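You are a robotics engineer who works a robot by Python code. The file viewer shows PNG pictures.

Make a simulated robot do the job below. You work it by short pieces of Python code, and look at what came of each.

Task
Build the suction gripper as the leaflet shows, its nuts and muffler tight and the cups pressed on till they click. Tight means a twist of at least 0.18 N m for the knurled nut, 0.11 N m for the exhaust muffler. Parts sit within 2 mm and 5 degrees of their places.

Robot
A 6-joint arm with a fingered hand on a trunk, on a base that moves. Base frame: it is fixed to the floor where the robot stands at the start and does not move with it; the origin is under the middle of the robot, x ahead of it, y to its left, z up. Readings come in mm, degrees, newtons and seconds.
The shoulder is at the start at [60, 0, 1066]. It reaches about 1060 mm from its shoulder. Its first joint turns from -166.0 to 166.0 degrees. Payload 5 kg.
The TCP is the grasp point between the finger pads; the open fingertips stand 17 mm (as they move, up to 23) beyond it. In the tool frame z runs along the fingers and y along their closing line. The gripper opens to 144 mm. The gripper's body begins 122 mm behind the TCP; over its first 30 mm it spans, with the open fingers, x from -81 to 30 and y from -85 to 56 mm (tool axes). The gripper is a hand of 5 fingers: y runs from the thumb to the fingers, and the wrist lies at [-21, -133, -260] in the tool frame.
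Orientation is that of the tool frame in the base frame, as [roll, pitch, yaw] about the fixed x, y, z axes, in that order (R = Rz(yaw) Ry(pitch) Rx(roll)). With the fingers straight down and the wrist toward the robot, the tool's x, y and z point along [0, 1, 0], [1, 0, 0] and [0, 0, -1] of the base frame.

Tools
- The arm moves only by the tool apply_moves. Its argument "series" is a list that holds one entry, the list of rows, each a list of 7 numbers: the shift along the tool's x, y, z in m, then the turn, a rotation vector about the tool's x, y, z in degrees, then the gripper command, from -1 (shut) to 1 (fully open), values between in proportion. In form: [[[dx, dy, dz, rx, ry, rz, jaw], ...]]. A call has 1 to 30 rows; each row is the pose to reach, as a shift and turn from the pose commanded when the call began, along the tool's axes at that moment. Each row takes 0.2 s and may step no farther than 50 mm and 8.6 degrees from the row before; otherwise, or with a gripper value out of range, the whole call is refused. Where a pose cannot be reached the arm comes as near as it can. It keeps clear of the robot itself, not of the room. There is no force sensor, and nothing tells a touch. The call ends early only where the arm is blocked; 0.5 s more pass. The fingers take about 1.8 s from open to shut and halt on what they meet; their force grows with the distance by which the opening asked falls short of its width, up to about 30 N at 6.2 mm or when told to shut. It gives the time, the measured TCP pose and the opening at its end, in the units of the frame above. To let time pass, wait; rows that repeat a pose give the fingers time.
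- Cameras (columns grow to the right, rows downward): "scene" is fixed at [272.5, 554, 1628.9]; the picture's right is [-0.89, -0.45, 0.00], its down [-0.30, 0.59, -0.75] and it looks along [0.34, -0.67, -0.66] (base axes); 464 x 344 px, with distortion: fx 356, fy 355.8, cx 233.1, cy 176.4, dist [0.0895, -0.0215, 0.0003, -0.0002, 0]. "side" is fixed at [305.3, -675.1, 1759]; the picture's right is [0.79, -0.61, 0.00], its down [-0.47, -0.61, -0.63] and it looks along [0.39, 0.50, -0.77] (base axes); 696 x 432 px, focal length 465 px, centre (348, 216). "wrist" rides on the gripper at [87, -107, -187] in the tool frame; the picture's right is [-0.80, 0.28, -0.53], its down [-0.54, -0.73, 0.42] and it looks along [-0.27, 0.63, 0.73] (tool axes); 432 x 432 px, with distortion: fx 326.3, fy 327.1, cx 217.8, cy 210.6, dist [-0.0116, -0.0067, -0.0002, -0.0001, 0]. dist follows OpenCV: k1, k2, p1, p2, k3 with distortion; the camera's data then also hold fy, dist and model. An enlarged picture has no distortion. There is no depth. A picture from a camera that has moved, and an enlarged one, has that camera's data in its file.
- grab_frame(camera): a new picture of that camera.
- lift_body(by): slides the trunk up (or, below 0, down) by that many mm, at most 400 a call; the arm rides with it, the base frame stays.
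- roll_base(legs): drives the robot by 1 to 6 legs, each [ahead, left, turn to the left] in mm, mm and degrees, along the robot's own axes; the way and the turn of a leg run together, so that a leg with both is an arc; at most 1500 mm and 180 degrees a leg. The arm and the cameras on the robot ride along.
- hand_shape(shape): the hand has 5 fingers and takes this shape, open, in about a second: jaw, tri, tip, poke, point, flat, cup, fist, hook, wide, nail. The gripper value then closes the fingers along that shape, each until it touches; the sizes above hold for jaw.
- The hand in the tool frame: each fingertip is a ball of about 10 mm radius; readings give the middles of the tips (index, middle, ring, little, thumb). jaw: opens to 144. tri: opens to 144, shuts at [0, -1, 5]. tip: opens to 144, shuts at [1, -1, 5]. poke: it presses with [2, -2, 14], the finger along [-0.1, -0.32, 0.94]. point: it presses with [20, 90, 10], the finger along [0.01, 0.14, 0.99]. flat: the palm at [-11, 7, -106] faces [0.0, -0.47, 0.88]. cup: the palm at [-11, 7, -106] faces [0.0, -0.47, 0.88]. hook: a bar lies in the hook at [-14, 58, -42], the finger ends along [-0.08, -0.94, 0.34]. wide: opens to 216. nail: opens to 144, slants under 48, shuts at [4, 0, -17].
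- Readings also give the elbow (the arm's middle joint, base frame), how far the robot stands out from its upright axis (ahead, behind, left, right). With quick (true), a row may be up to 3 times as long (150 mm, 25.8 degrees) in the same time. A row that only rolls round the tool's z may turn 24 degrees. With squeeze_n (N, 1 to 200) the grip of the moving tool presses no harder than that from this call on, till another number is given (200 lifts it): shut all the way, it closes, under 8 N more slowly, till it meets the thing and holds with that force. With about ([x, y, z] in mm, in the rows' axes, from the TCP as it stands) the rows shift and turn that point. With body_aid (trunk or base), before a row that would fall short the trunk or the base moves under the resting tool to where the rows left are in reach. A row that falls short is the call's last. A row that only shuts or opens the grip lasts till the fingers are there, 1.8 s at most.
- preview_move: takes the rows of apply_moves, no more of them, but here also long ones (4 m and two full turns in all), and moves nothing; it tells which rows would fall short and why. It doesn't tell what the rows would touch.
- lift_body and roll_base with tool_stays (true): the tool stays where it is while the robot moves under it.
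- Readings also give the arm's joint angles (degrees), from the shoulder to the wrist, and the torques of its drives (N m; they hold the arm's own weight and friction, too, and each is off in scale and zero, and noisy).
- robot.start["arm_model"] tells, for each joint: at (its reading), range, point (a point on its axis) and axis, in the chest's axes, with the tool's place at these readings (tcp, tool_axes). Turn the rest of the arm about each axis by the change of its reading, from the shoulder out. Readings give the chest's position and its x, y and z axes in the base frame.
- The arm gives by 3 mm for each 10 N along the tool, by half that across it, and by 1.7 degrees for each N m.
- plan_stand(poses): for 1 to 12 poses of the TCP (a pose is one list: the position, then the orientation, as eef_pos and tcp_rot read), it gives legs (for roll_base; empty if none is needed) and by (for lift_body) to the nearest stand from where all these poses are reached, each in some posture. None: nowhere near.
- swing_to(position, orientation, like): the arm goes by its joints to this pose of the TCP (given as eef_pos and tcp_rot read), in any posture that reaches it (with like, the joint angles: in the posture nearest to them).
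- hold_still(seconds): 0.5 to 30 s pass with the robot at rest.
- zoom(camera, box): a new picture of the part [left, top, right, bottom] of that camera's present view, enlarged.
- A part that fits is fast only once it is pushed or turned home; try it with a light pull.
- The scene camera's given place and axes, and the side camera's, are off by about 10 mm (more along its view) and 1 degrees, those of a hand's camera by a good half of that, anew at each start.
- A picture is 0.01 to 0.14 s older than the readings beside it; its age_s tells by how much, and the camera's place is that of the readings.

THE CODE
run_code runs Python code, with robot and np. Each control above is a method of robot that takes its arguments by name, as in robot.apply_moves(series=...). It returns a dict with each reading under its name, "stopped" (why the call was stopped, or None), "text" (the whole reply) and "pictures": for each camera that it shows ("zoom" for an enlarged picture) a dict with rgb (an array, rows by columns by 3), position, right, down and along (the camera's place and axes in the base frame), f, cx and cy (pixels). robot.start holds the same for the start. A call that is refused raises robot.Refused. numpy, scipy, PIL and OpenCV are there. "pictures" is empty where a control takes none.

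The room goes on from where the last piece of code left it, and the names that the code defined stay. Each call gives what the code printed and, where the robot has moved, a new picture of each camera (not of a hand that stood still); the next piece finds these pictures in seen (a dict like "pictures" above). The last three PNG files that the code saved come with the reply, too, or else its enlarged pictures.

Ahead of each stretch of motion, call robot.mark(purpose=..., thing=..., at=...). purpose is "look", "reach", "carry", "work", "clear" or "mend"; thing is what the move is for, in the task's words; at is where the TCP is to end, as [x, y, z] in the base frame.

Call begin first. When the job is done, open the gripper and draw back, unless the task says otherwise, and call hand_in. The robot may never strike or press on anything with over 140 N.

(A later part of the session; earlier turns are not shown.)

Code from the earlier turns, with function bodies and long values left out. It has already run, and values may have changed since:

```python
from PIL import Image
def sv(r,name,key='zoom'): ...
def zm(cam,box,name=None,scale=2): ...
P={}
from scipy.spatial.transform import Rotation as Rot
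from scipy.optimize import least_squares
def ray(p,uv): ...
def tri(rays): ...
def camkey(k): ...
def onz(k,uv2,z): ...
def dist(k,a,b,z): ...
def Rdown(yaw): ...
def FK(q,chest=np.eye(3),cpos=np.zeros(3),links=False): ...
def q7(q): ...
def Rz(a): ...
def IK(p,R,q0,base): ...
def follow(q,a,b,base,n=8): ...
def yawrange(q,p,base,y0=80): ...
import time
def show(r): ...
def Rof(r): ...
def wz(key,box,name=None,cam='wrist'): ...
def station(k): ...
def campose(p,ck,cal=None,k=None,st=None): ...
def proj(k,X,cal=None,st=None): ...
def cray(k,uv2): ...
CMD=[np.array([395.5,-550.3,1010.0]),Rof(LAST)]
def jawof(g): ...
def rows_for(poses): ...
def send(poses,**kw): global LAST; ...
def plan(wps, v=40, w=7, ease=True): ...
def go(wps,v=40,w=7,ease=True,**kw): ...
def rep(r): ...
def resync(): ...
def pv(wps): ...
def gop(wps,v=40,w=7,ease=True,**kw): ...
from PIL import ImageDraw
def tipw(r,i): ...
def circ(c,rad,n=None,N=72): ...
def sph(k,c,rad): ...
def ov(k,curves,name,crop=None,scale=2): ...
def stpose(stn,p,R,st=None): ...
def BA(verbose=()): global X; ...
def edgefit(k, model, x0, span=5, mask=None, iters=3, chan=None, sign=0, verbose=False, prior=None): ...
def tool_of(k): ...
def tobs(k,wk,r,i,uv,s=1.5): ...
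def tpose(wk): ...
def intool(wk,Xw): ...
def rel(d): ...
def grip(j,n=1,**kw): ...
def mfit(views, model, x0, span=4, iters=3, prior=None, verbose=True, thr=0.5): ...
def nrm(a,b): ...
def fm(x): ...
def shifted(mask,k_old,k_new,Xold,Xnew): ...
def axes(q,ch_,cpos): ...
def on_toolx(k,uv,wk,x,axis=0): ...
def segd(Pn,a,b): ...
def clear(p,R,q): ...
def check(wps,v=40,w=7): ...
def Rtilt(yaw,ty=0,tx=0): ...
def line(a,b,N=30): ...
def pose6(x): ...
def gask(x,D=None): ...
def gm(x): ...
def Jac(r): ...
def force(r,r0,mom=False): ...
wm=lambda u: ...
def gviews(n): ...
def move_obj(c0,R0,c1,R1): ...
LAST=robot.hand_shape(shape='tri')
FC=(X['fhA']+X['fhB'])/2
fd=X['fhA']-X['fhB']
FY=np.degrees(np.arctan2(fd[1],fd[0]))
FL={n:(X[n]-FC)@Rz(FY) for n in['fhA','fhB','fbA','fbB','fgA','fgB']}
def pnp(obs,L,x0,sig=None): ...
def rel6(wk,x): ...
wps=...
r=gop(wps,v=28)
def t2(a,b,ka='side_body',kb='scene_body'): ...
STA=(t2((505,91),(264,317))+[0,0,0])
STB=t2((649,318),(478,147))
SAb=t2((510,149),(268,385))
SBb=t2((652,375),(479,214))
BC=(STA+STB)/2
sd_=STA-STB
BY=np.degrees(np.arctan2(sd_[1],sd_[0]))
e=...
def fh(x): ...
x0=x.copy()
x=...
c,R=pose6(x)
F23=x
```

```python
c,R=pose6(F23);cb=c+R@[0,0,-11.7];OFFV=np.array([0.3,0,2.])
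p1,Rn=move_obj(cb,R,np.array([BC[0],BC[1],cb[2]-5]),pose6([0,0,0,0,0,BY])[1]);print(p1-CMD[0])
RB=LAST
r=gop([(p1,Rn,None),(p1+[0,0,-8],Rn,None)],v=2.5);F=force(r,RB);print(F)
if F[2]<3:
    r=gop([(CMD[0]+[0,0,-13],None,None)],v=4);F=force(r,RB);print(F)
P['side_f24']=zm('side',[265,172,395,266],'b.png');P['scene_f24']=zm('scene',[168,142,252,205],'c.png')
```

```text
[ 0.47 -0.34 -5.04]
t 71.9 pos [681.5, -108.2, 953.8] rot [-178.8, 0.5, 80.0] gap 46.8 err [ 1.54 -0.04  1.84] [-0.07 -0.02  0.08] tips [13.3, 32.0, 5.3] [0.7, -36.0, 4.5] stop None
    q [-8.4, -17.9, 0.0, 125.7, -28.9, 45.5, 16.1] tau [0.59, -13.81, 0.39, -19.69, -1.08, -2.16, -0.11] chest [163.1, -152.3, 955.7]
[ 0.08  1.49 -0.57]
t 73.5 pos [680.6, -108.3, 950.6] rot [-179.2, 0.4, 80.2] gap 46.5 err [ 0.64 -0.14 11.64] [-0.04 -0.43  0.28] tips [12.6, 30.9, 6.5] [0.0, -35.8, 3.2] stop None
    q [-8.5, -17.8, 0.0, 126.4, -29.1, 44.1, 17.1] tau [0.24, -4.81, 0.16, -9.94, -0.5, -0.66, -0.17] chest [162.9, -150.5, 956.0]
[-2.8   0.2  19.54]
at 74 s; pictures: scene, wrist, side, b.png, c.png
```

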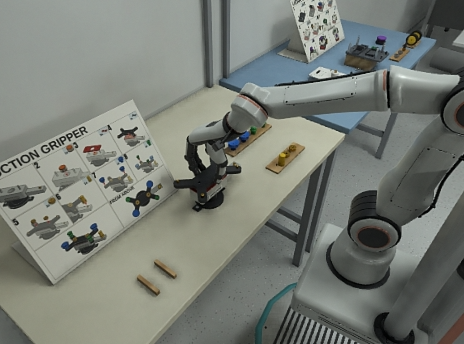

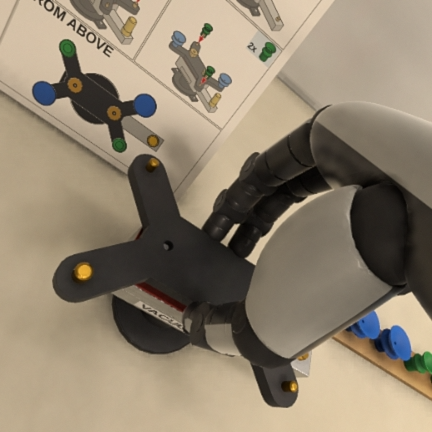

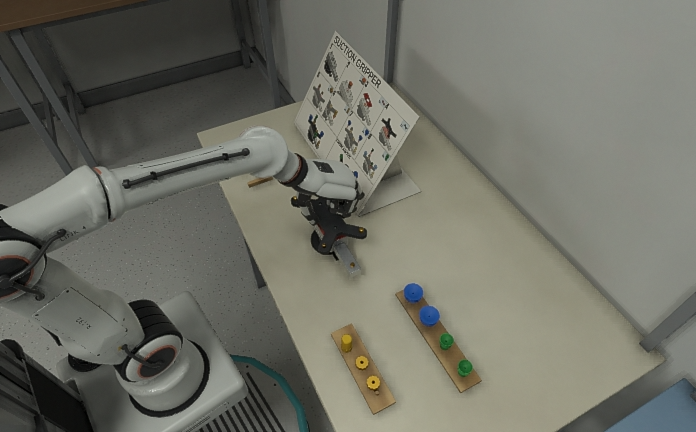

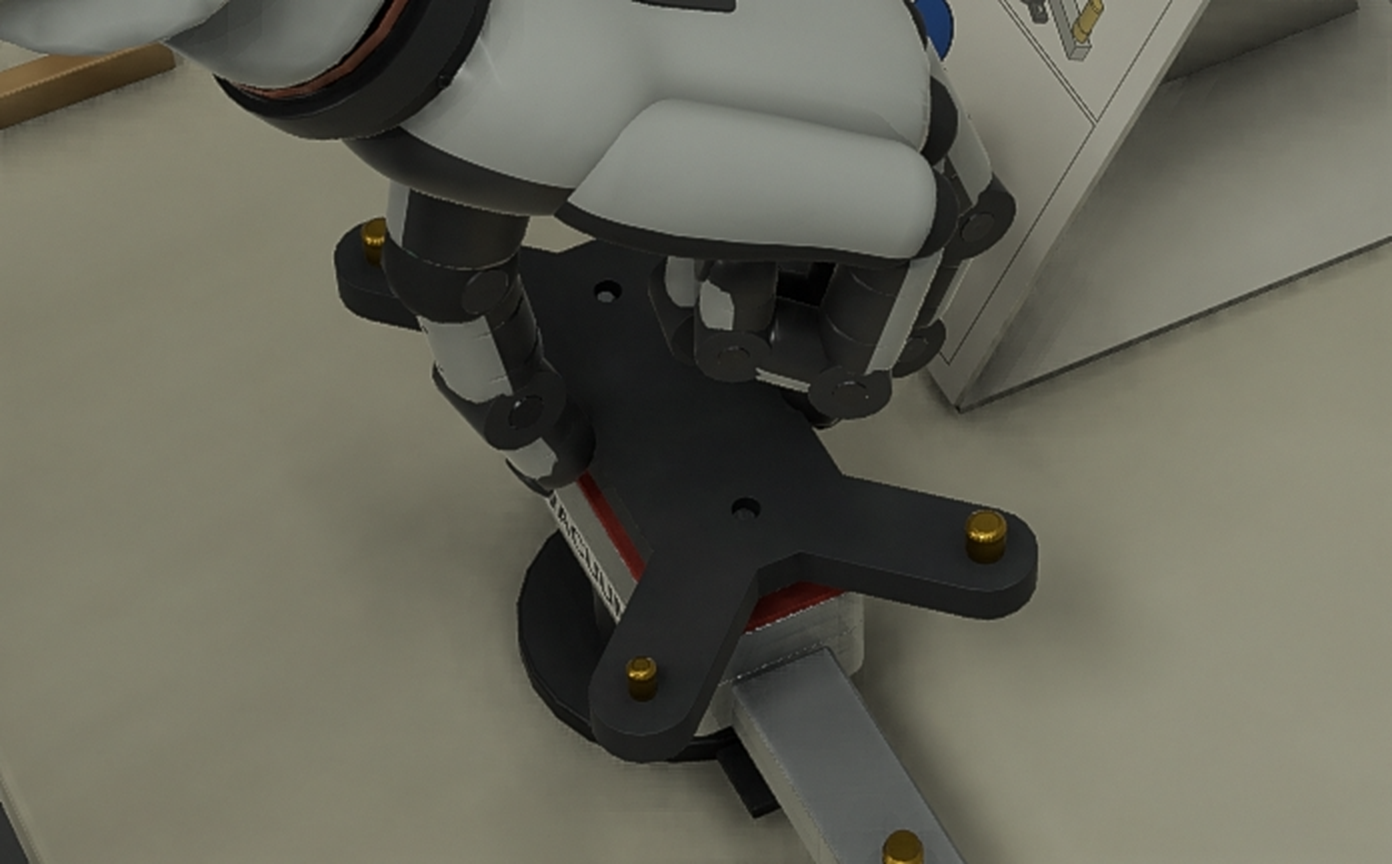

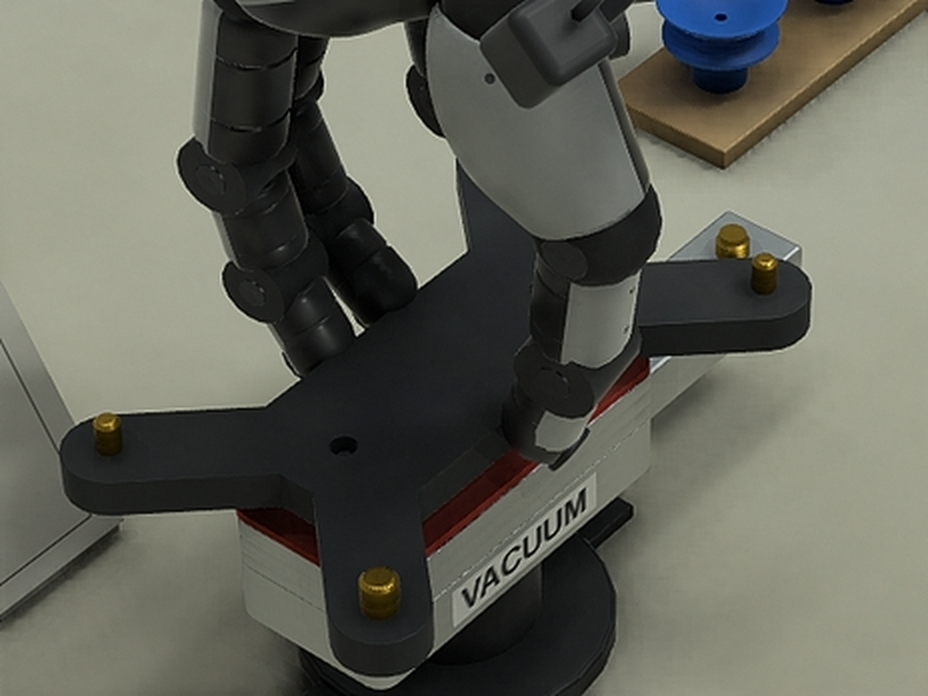

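```python
x,e=pnp({'side_f24':dict(fhA=(607.5,290.5),fhB=(745.5,508),fbB=(986,522),fgB=(641,664)),'scene_f24':dict(fhA=(343.5,445),fbA=(379,578),fgA=(107,419),fgB=(764,258))},FL,[*BC[:2],944,0,0,BY]);print(x,e)
x0=x.copy()
x=mfit([('side_f24',0,None),('side_f24',1,None),('scene_f24',0,None)],fh,x0,span=2,thr=.2,prior=lambda x:np.r_[(x[3:5]-x0[3:5])*20]);print(x,BC,BY)
c,R=pose6(x);print('hole bottoms',c+R@[40,0,-11.7],c+R@[-40,0,-11.7],STA,STB);F24=x
def enh(k,crop,name,gain=2.5,scale=10,curves=()):
    a=P[k]['rgb'].astype(float);c=[int(v/2) for v in crop];a=np.clip(a[c[1]:c[3],c[0]:c[2]]*gain,0,255).astype(np.uint8)
    im=Image.fromarray(a);im=im.resize((im.width*scale,im.height*scale),Image.BICUBIC);d=ImageDraw.Draw(im)
    for i,cv in enumerate(curves):
        for u,v in (np.atleast_2d(proj(k,cv))-c[:2])*scale: d.ellipse([u-1.2,v-1.2,u+1.2,v+1.2],fill=['lime','magenta','cyan','red','yellow','white'][i%6])
    im.save(name)
wz('w24_f',[130,210,202,282]);enh('w24_f',[330,330,560,560],'a.png',scale=7)
P['side_f24b']=zm('side',[272,185,388,257]);u=proj('side_f24b',STB)*2;enh('side_f24b',[u[0]-50,u[1]-50,u[0]+50,u[1]+50],'b.png',scale=14,curves=fh(x)+[circ(STB,1.9,N=24)])
enh('w3_body',[70,130,210,280],'c.png',gain=1.3)
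```

```text
[ 678.84 -107.98  943.99   -0.02    0.12   80.16] [ 0.86 -0.83  0.87 -1.03 -0.12  0.11 -0.39  0.5  -0.   -0.22  0.5  -0.21 -0.21  1.13  1.13  0.37]
[('side_f24', 0, 36, 0.2), ('side_f24', 1, 36, 0.2), ('scene_f24', 0, 33, 0.19)]
[ 678.76 -107.89  943.3    -0.02   -0.24   80.2 ] [ 678.27 -107.23  940.48] 80.22871321030995
hole bottoms [685.59 -68.43 931.77] [ 671.97 -147.26  931.43] [685.07 -67.71 940.47] [ 671.46 -146.74  940.5 ]
at 74 s; pictures: a.png, b.png, c.png
```

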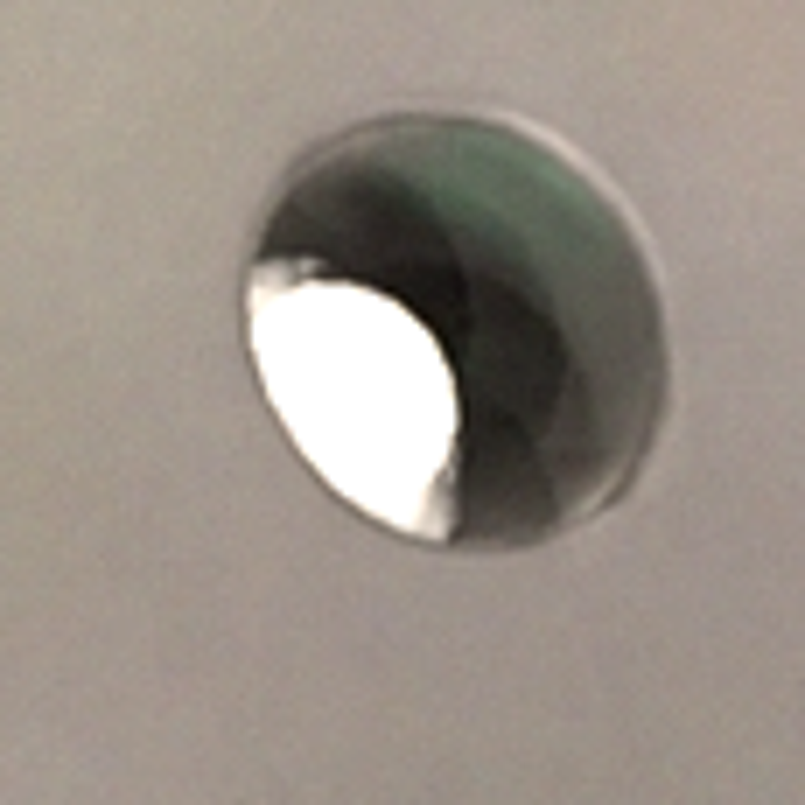

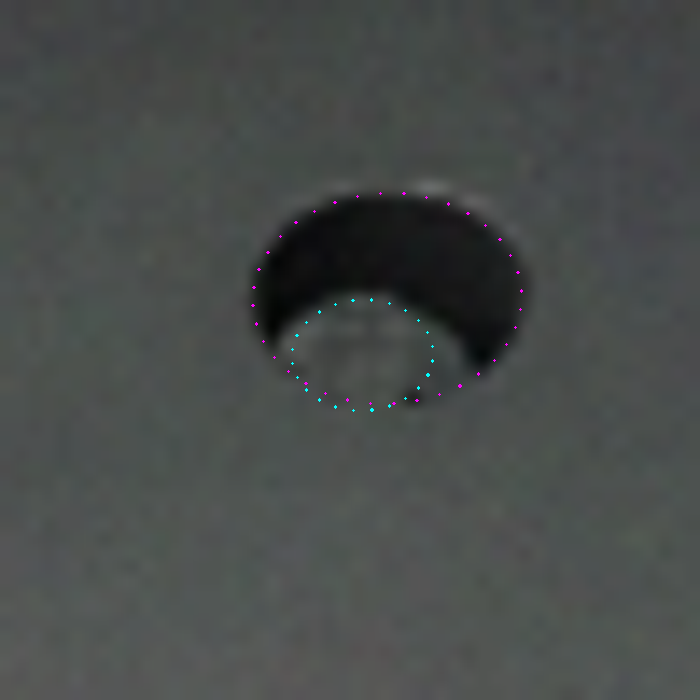

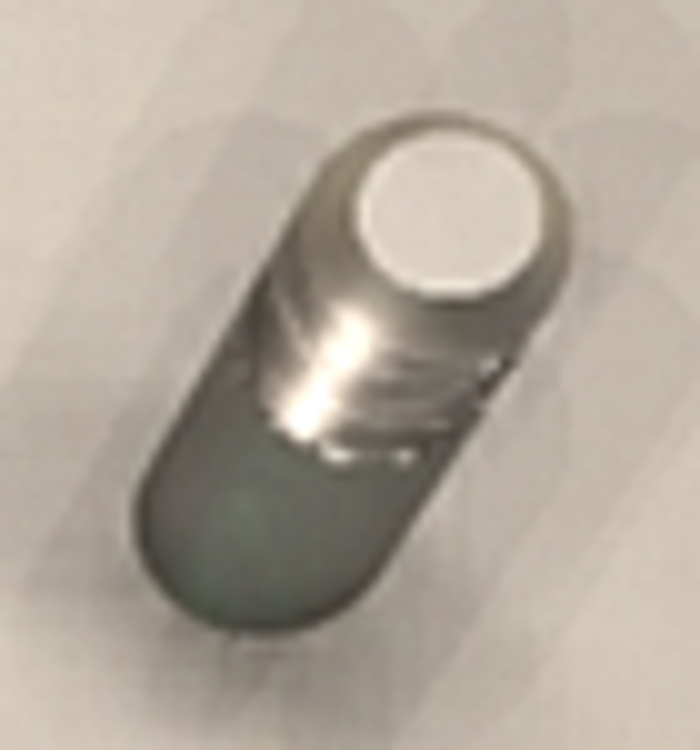

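```python
robot.mark(purpose='mend',thing='frame',at=[680,-107,940])
r=gop([(CMD[0]+[0,0,9],None,None),(CMD[0]+[-.55,.6,10.5],None,None)],v=4);print(force(r,RB))
def framefit(n,x0):
    P['side_f%d'%n]=zm('side',[272,180,388,252]);P['scene_f%d'%n]=zm('scene',[170,146,248,204])
    x=mfit([('side_f%d'%n,0,None),('side_f%d'%n,1,None),('scene_f%d'%n,0,None)],fh,x0,span=3.5,thr=.2,prior=lambda x:np.r_[(x[3:5]-x0[3:5])*20],iters=4)
    c,R=pose6(x);print(x,'A off',c+R@[40,0,-11.7]-STA,'B off',c+R@[-40,0,-11.7]-STB);return x
x=framefit(25,F24+[-.5,.6,1,0,0,0])
ov('side_f25',fh(x),'a.png')
```

```text
t 74.7 pos [680.8, -108.3, 950.0] rot [-178.9, 0.6, 79.8] gap 46.9 err [ 1.39 -0.74  0.54] [-0.19 -0.1  -0.12] tips [12.4, 31.5, 5.9] [0.0, -35.8, 3.2] stop None
    q [-8.6, -17.9, 0.0, 126.0, -29.3, 45.1, 16.8] tau [-0.32, -13.54, 0.18, -18.74, -0.89, -1.88, 0.02] chest [164.2, -152.4, 956.2]
[0.64 0.02 0.56]
[('side_f25', 0, 36, 0.19), ('side_f25', 1, 36, 0.21), ('scene_f25', 0, 35, 0.19)]
[ 677.97 -108.12  943.69   -0.02   -0.25   80.35] A off [-0.38 -0.93 -8.3 ] B off [-0.19 -0.76 -8.69]
at 75 s; pictures: scene, wrist, side, a.png
```

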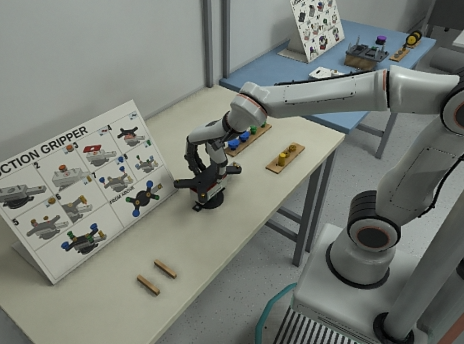

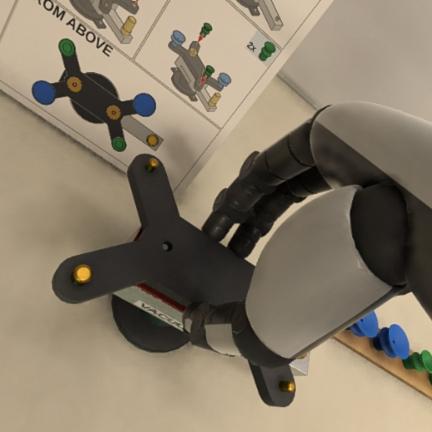

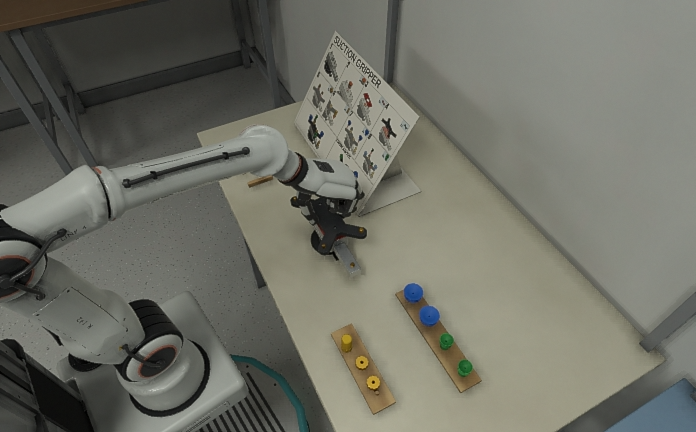

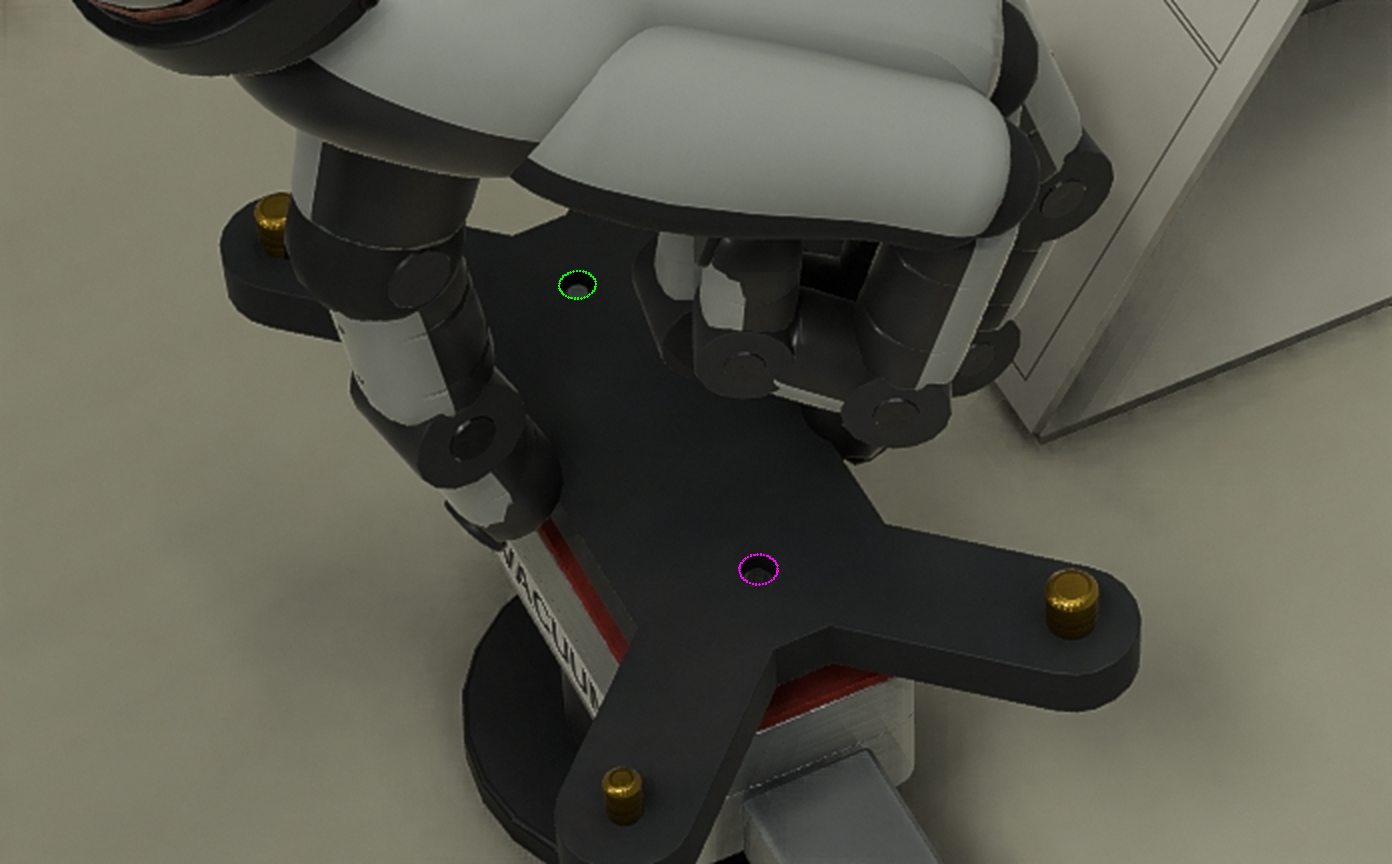

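```python
r=gop([(CMD[0]+[.25,.9,0.2],None,None)],v=4);print(force(r,RB))
x=framefit(26,x+[.2,.8,0,0,0,0])
c,R=pose6(x);off=(c+R@[0,0,-11.7]-BC)[:2]
if np.linalg.norm(off)<.4:
    r=gop([(CMD[0]+[0,0,-3.5],None,None)],v=2);print(force(r,RB))
    x=framefit(27,x+[0,0,-2,0,0,0])
```

```text
t 75.1 pos [679.8, -108.2, 951.6] rot [-178.9, 0.6, 79.8] gap 46.9 err [ 0.14 -1.54  1.94] [-0.19 -0.1  -0.12] tips [11.2, 31.6, 4.3] [0.0, -35.8, 3.2] stop None
    q [-8.8, -18.1, 0.0, 126.1, -29.5, 45.2, 17.1] tau [-0.4, -14.08, 0.48, -18.52, -0.85, -1.84, 0.01] chest [164.2, -152.5, 956.4]
[ 1.28 -0.06  0.08]
[('side_f26', 0, 36, 0.2), ('side_f26', 1, 36, 0.15), ('scene_f26', 0, 36, 0.1)]
[ 677.24 -107.4   943.99   -0.02   -0.83   80.25] A off [-1.03 -0.1  -7.6 ] B off [-0.96  0.09 -8.79]
at 75 s; pictures: scene, wrist, side, 213_zoom.png, 214_zoom.png
```

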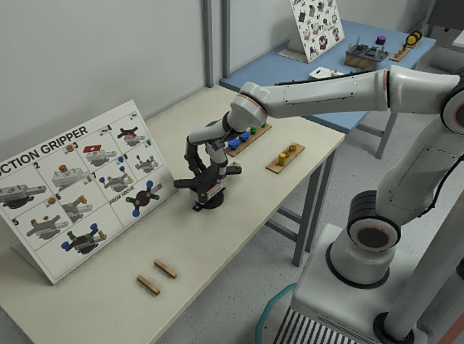

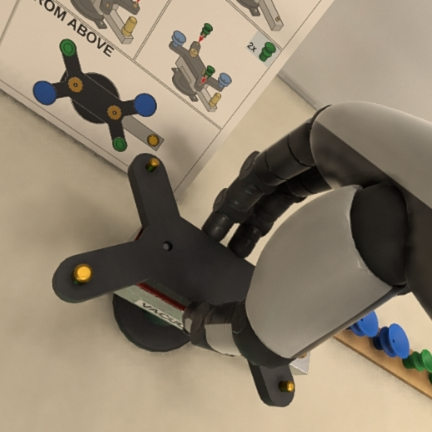

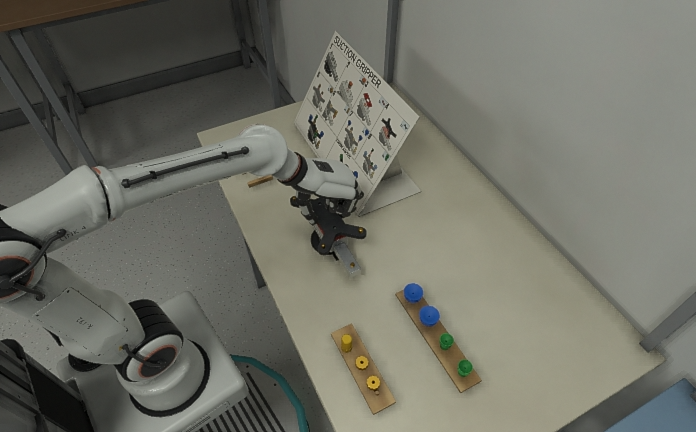

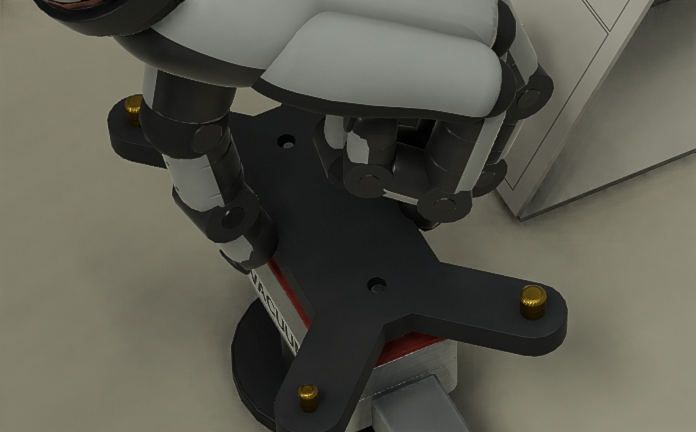

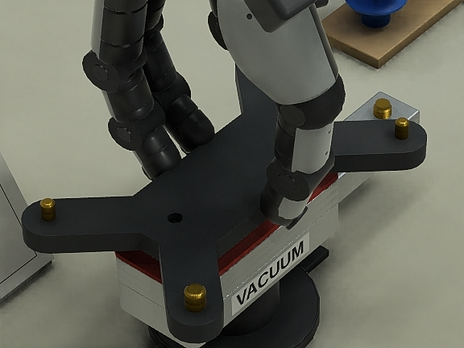

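```python
time.sleep(1.0)
x=framefit(27,x)
def cen(k,uv,r=9):
    # brightness-free refinement is not needed; helper for enlarged view
    enh(k,[uv[0]-40,uv[1]-40,uv[0]+40,uv[1]+40],'t.png',scale=10)
ims=[]
for k,pt in[('side_f27',STA),('side_f27',STB),('scene_f27',STA)]:
    u=proj(k,pt)*2;enh(k,[u[0]-36,u[1]-40,u[0]+36,u[1]+32],'t.png',scale=12,curves=fh(x)+[circ(pt,1.9,N=16)]);ims.append(Image.open('t.png').copy())
def tile(ims,name):
    W=sum(i.width for i in ims);o=Image.new('RGB',(W,max(i.height for i in ims)));x_=0
    for i in ims:o.paste(i,(x_,0));x_+=i.width
    o.save(name)
tile(ims,'t.png')
```

```text
[('side_f27', 0, 36, 0.19), ('side_f27', 1, 36, 0.19), ('scene_f27', 0, 36, 0.2)]
[ 677.24 -107.4   944.     -0.02   -0.83   80.25] A off [-1.03 -0.11 -7.59] B off [-0.96  0.09 -8.78]
at 75 s; pictures: t.png
```

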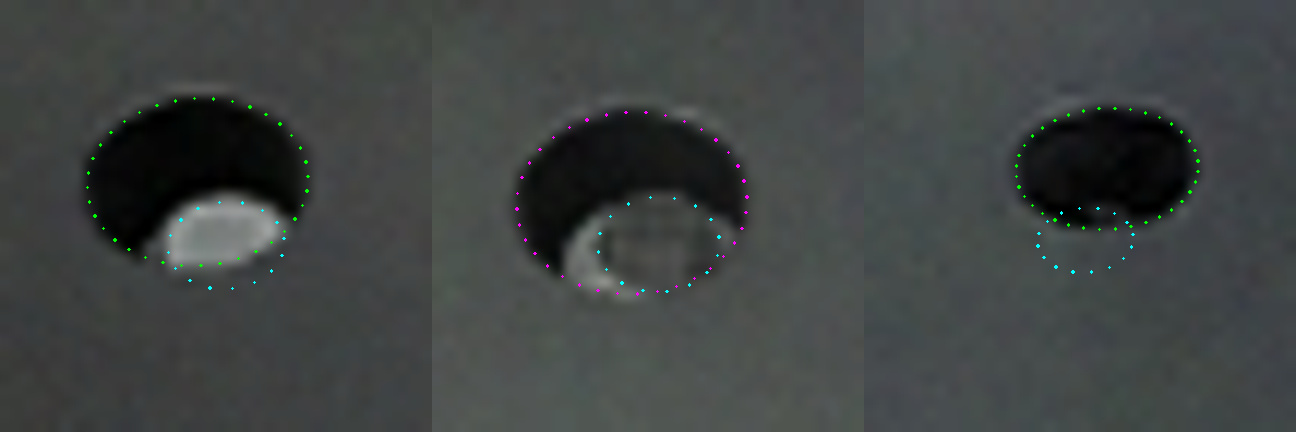

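```python
r=gop([(CMD[0]+[1.1,0,0.1],None,None)],v=4);print(force(r,RB))
time.sleep(1.0)
x=framefit(28,x+[1,0,0,0,0,0])
c,R=pose6(x);off=(c+R@[0,0,-11.7]-BC)[:2]
if np.linalg.norm(off)<.45:
    r=gop([(CMD[0]+[-off[0]*.7,-off[1]*.7,-3.5],None,None)],v=2);print(force(r,RB));time.sleep(1)
    x=framefit(29,x+[0,0,-2.5,0,0,0])
```

```text
t 75.8 pos [681.3, -108.0, 950.7] rot [-178.9, 0.5, 79.8] gap 46.8 err [ 0.54 -1.34  0.94] [-0.09 -0.12 -0.12] tips [12.0, 30.2, 4.8] [0.0, -35.8, 3.2] stop None
    q [-8.7, -17.8, 0.0, 126.0, -29.4, 45.1, 17.0] tau [-0.5, -14.03, 0.33, -19.08, -0.85, -2.08, 0.05] chest [164.2, -152.5, 956.4]
[ 0.16 -0.31 -0.05]
[('side_f28', 0, 36, 0.19), ('side_f28', 1, 33, 0.01), ('scene_f28', 0, 36, 0.2)]
[ 678.03 -107.76  943.98   -0.02   -1.01   80.56] A off [-0.45 -0.39 -7.48] B off [ 0.05 -0.27 -8.92]
t 76.9 pos [682.5, -107.0, 948.9] rot [-178.9, 0.5, 79.9] gap 46.5 err [ 1.6  -0.57  2.64] [-0.09 -0.12 -0.02] tips [12.0, 30.2, 4.8] [0.0, -35.8, 3.2] stop None
    q [-8.6, -17.6, 0.0, 126.1, -29.3, 44.7, 17.1] tau [-1.12, -12.22, 0.44, -18.43, -0.42, -2.31, 0.08] chest [163.9, -152.6, 956.5]
[-2.34 -2.03  3.39]
[('side_f29', 0, 18, 0.72), ('side_f29', 1, 28, 0.27), ('scene_f29', 0, 35, 0.14)]
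[ 678.76 -108.43  941.81   -0.02   -1.01   79.08] A off [ 1.31 -1.25 -9.65] B off [ -0.23  -0.76 -11.09]
at 77 s; pictures: scene, wrist, side, 221_zoom.png, 224_zoom.png, 225_zoom.png
```

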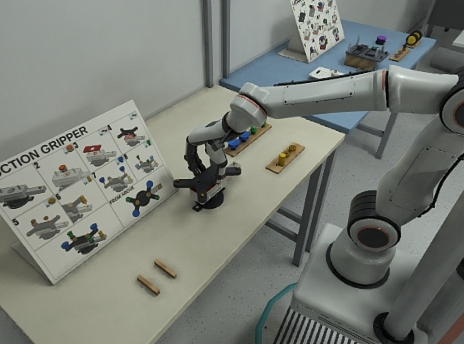

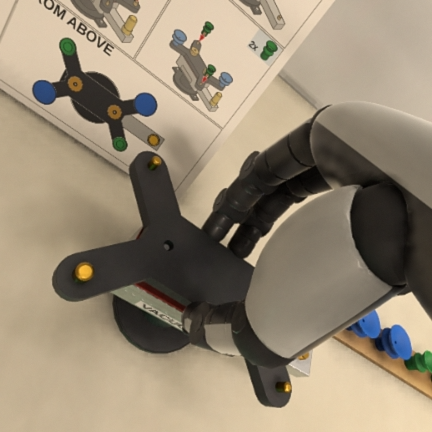

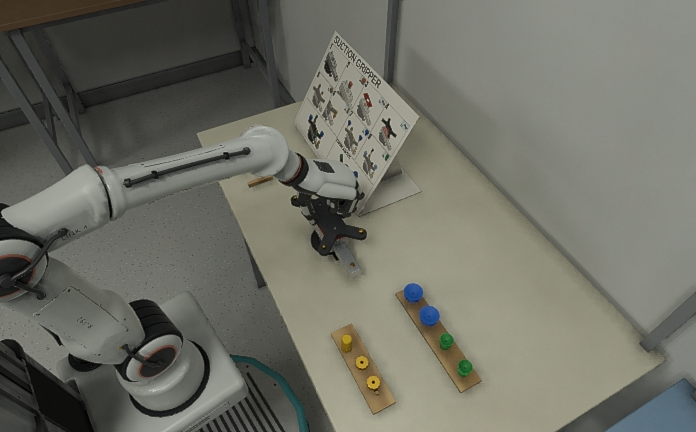

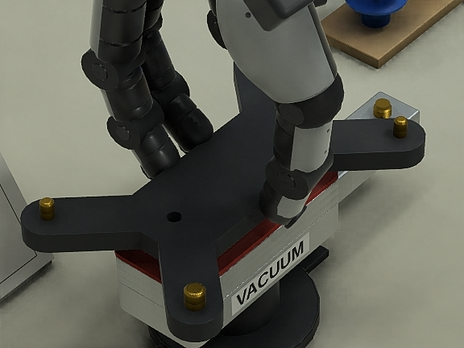

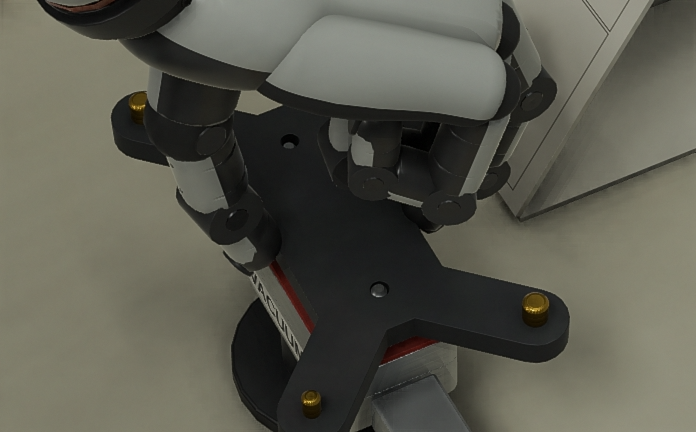

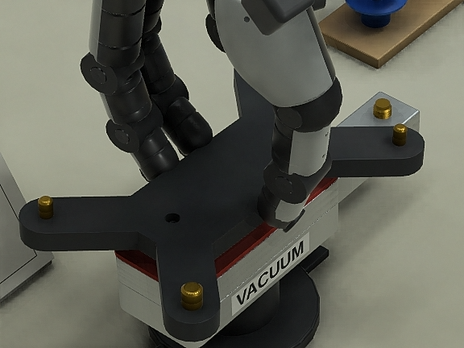

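```python
def up(k,name,s=2):
    im=Image.fromarray(P[k]['rgb']);im.resize((im.width*s,im.height*s),Image.LANCZOS).save(name)
up('side_f29','a.png');up('scene_f29','b.png')
ims=[]
for k,pt in[('side_f29',STA),('side_f29',STB),('scene_f29',STA)]:
    u=proj(k,pt)*2;print(np.floor((u-[36,40])/2)*2,u);enh(k,[u[0]-36,u[1]-40,u[0]+36,u[1]+32],'t.png',scale=12,curves=[circ(pt,1.9,N=16)]);ims.append(Image.open('t.png').copy())
tile(ims,'t.png')
```

```text
[540. 252.] [577.71 292.91]
[720. 536.] [757.79 576.74]
[310. 408.] [346.91 448.03]
at 77 s; pictures: a.png, b.png, t.png
```

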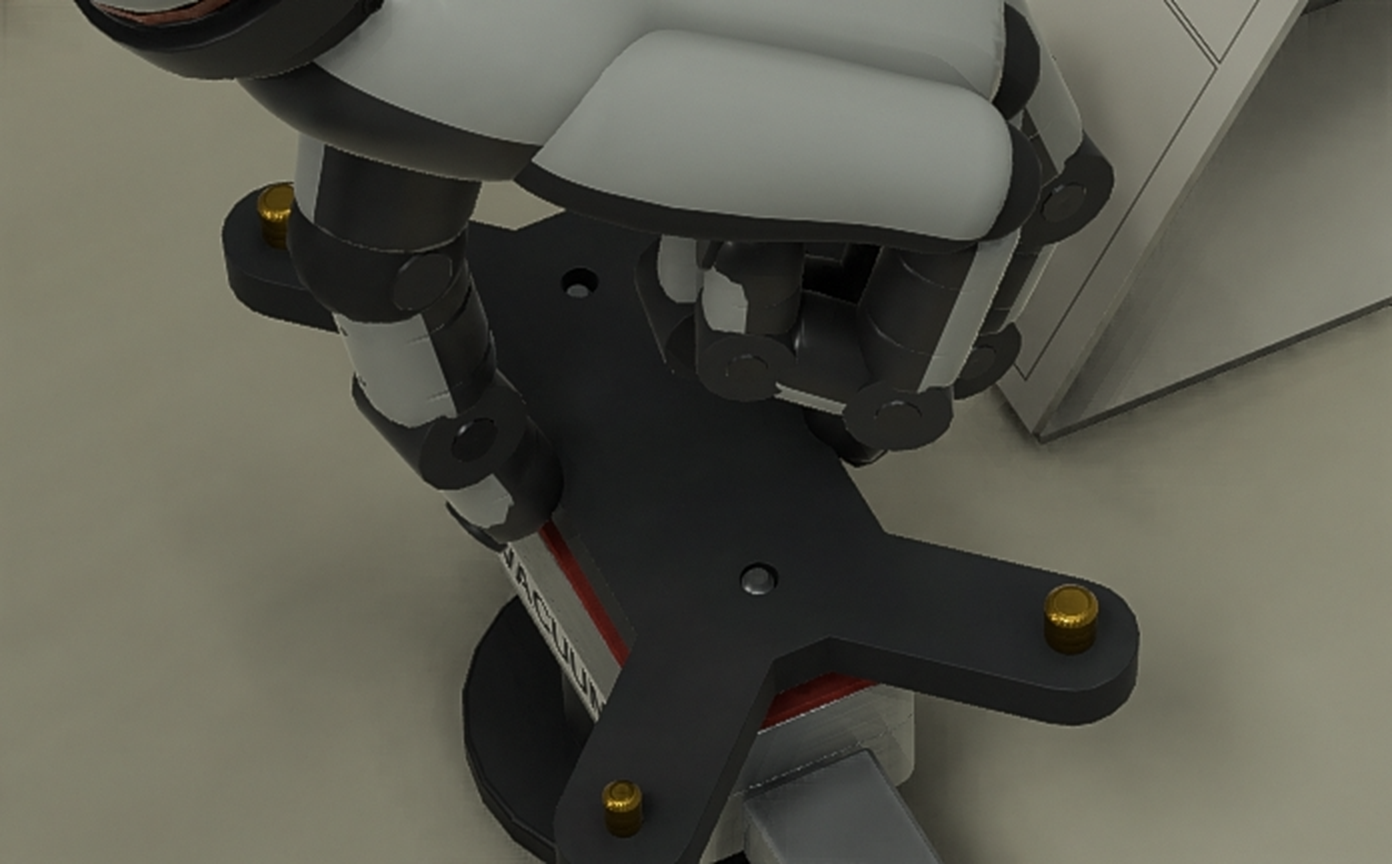

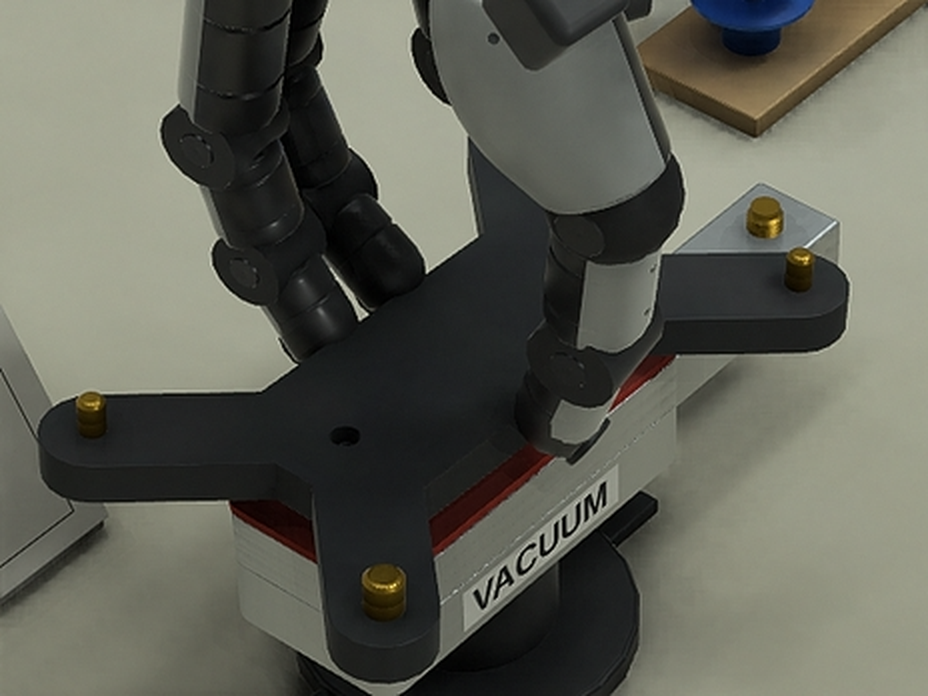

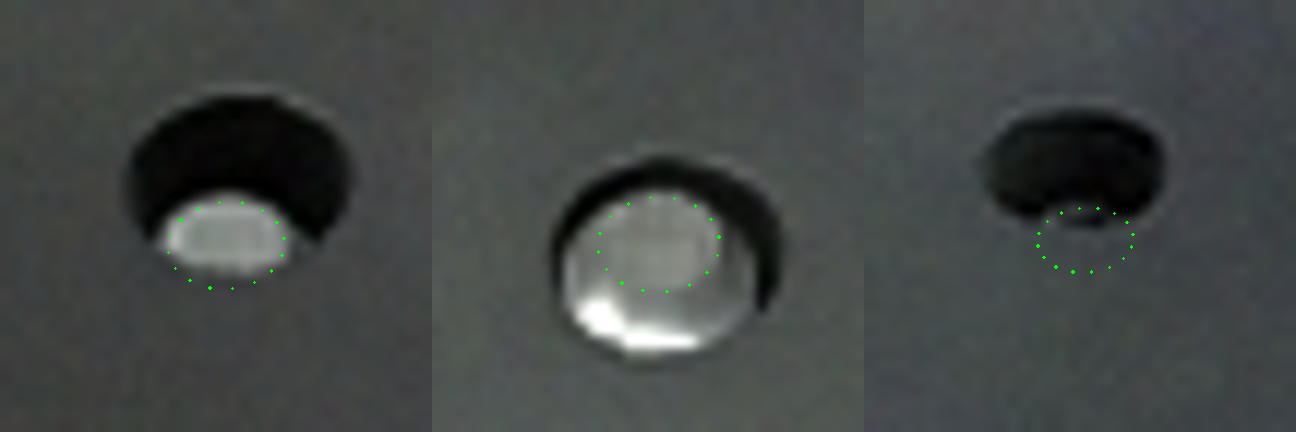

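```python
x,e=pnp({'side_f29':dict(fhA=(540+240/6,252+184/6),fhB=(720+(667-432)/6,536+250/6),fbB=(1071,600),fgB=(622,791)),'scene_f29':dict(fhA=(310+(1074-864)/6,408+167/6),fbA=(383,575),fgA=(90,398),fgB=(800,254))},FL,[*BC[:2],944,0,0,BY]);print(x,e)
c,R=pose6(x);print('A off',c+R@[40,0,-11.7]-STA,c+R@[40,0,0]-STA,'B off',c+R@[-40,0,-11.7]-STB,c+R@[-40,0,0]-STB);F29=x
print(tri([cray('side_f29',(540+240/6,252+184/6)),cray('scene_f29',(310+(1074-864)/6,408+167/6))]))
```

```text
[ 678.78 -107.55  942.31   -1.21   -2.35   79.94] [ 0.94 -1.95  0.71 -1.52  0.45  1.26 -0.56  0.52 -0.39 -0.57  1.03  1.12  0.62  1.21  0.84 -0.1 ]
A off [ 1.02 -0.05 -8.2 ] [ 0.69 -0.48  3.49] B off [  0.66   0.27 -11.51] [ 0.34 -0.16  0.17]
(array([685.6 , -68.18, 943.71]), [np.float64(0.1268304553121246), np.float64(0.12683045531225431)])
at 77 s; pictures: none, as the robot has not moved
```

```python
r=gop([(CMD[0]+[-1.0,0,0],None,None)],v=.6,ease=False);time.sleep(1);print(force(r,RB))
def fpics(n):
    P['side_f%d'%n]=zm('side',[272,180,388,252]);P['scene_f%d'%n]=zm('scene',[170,146,248,204]);ims=[]
    for k,pt in[('side_f%d'%n,STA),('side_f%d'%n,STB),('scene_f%d'%n,STA)]:
        u=proj(k,pt)*2;enh(k,[u[0]-36,u[1]-40,u[0]+36,u[1]+32],'t.png',scale=12,curves=[circ(pt,1.9,N=16)]);ims.append(Image.open('t.png').copy())
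    up('scene_f%d'%n,'b.png');tile(ims,'t.png')
fpics(30)
```

```text
t 77.4 pos [682.5, -107.0, 948.7] rot [-178.9, 0.5, 79.9] gap 46.5 err [ 2.6  -0.57  2.44] [-0.09 -0.12 -0.02] tips [12.0, 30.2, 4.8] [0.0, -35.8, 3.2] stop None
    q [-8.6, -17.6, 0.0, 126.2, -29.2, 44.7, 17.1] tau [-0.62, -12.93, 0.52, -18.15, -0.35, -2.24, 0.02] chest [163.9, -152.6, 956.5]
[-1.33 -1.71  2.67]
at 77 s; pictures: scene, wrist, side, b.png, t.png
```

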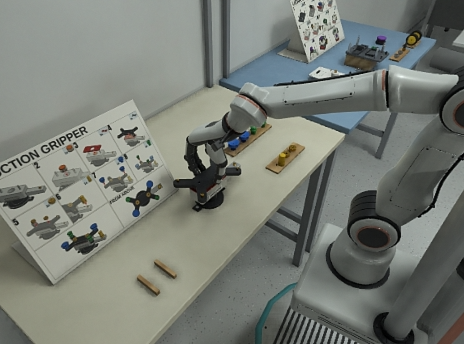

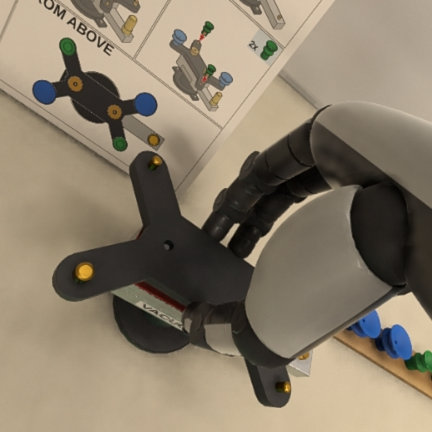

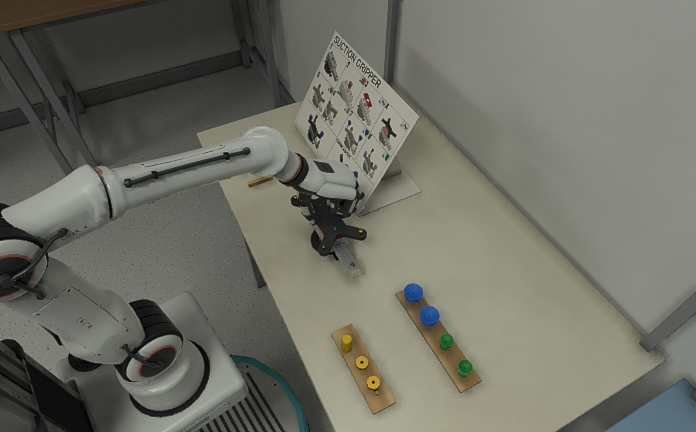

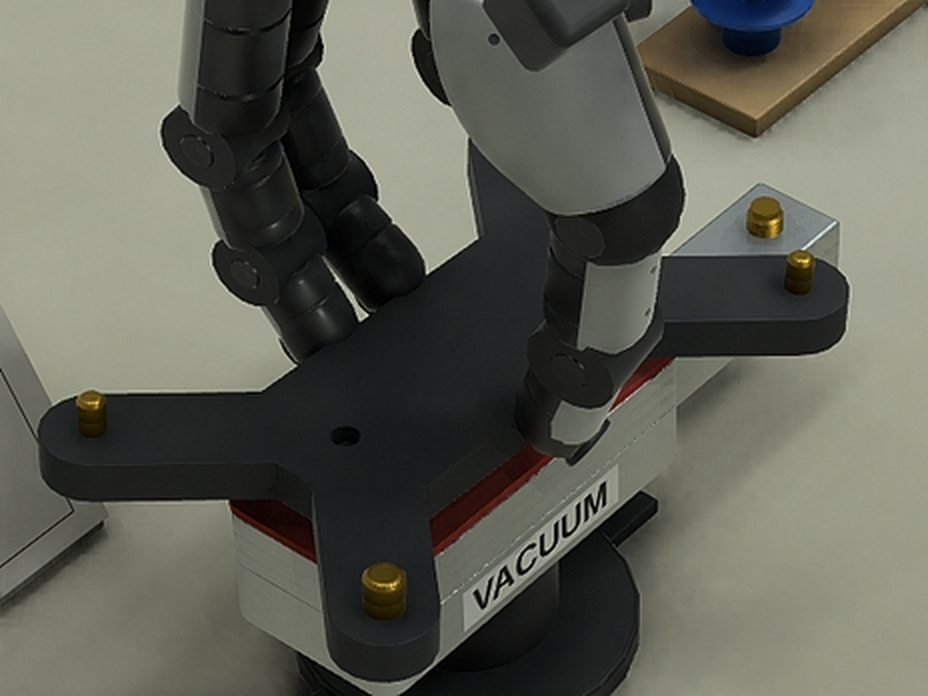

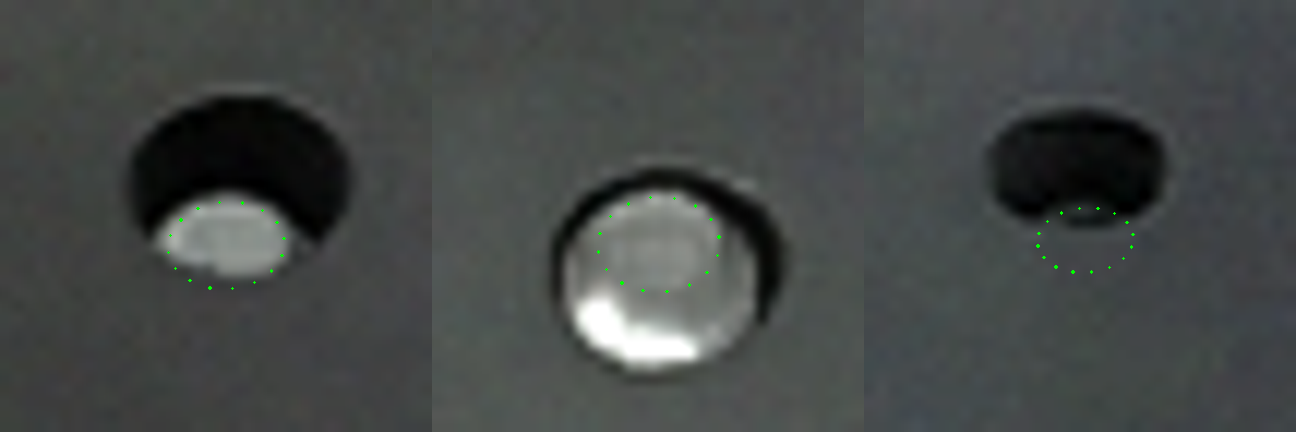

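```python
Rn=Rot.from_rotvec(np.radians(1.2)*(Rz(BY)@[0,1,0])).as_matrix()@CMD[1]
p0=CMD[0].copy()
r=send([(p0+[-.3,0,1.2],CMD[1],-1.),(p0+[-.3,0,1.6],Rn,-1.),(p0+[-.3,0,0],Rn,-1.),(p0+[-.3,0,-1.8],Rn,-1.)]);rep(r);time.sleep(1);print(force(r,RB))
fpics(31)
```

```text
t 78.7 pos [680.3, -107.2, 946.5] rot [-178.7, 1.8, 80.0] gap 46.7 err [ 0.7  -0.77  2.04] [-0.15  0.1   0.08] tips [12.0, 32.6, 5.5] [1.3, -35.7, 3.8] stop None
    q [-9.8, -17.4, 0.0, 126.1, -32.0, 45.8, 18.8] tau [-0.23, -14.78, 0.32, -18.0, -0.57, -1.61, -0.03] chest [164.3, -152.5, 956.4]
[ 3.08 -0.51 -0.65]
at 79 s; pictures: scene, wrist, side, b.png, t.png
```

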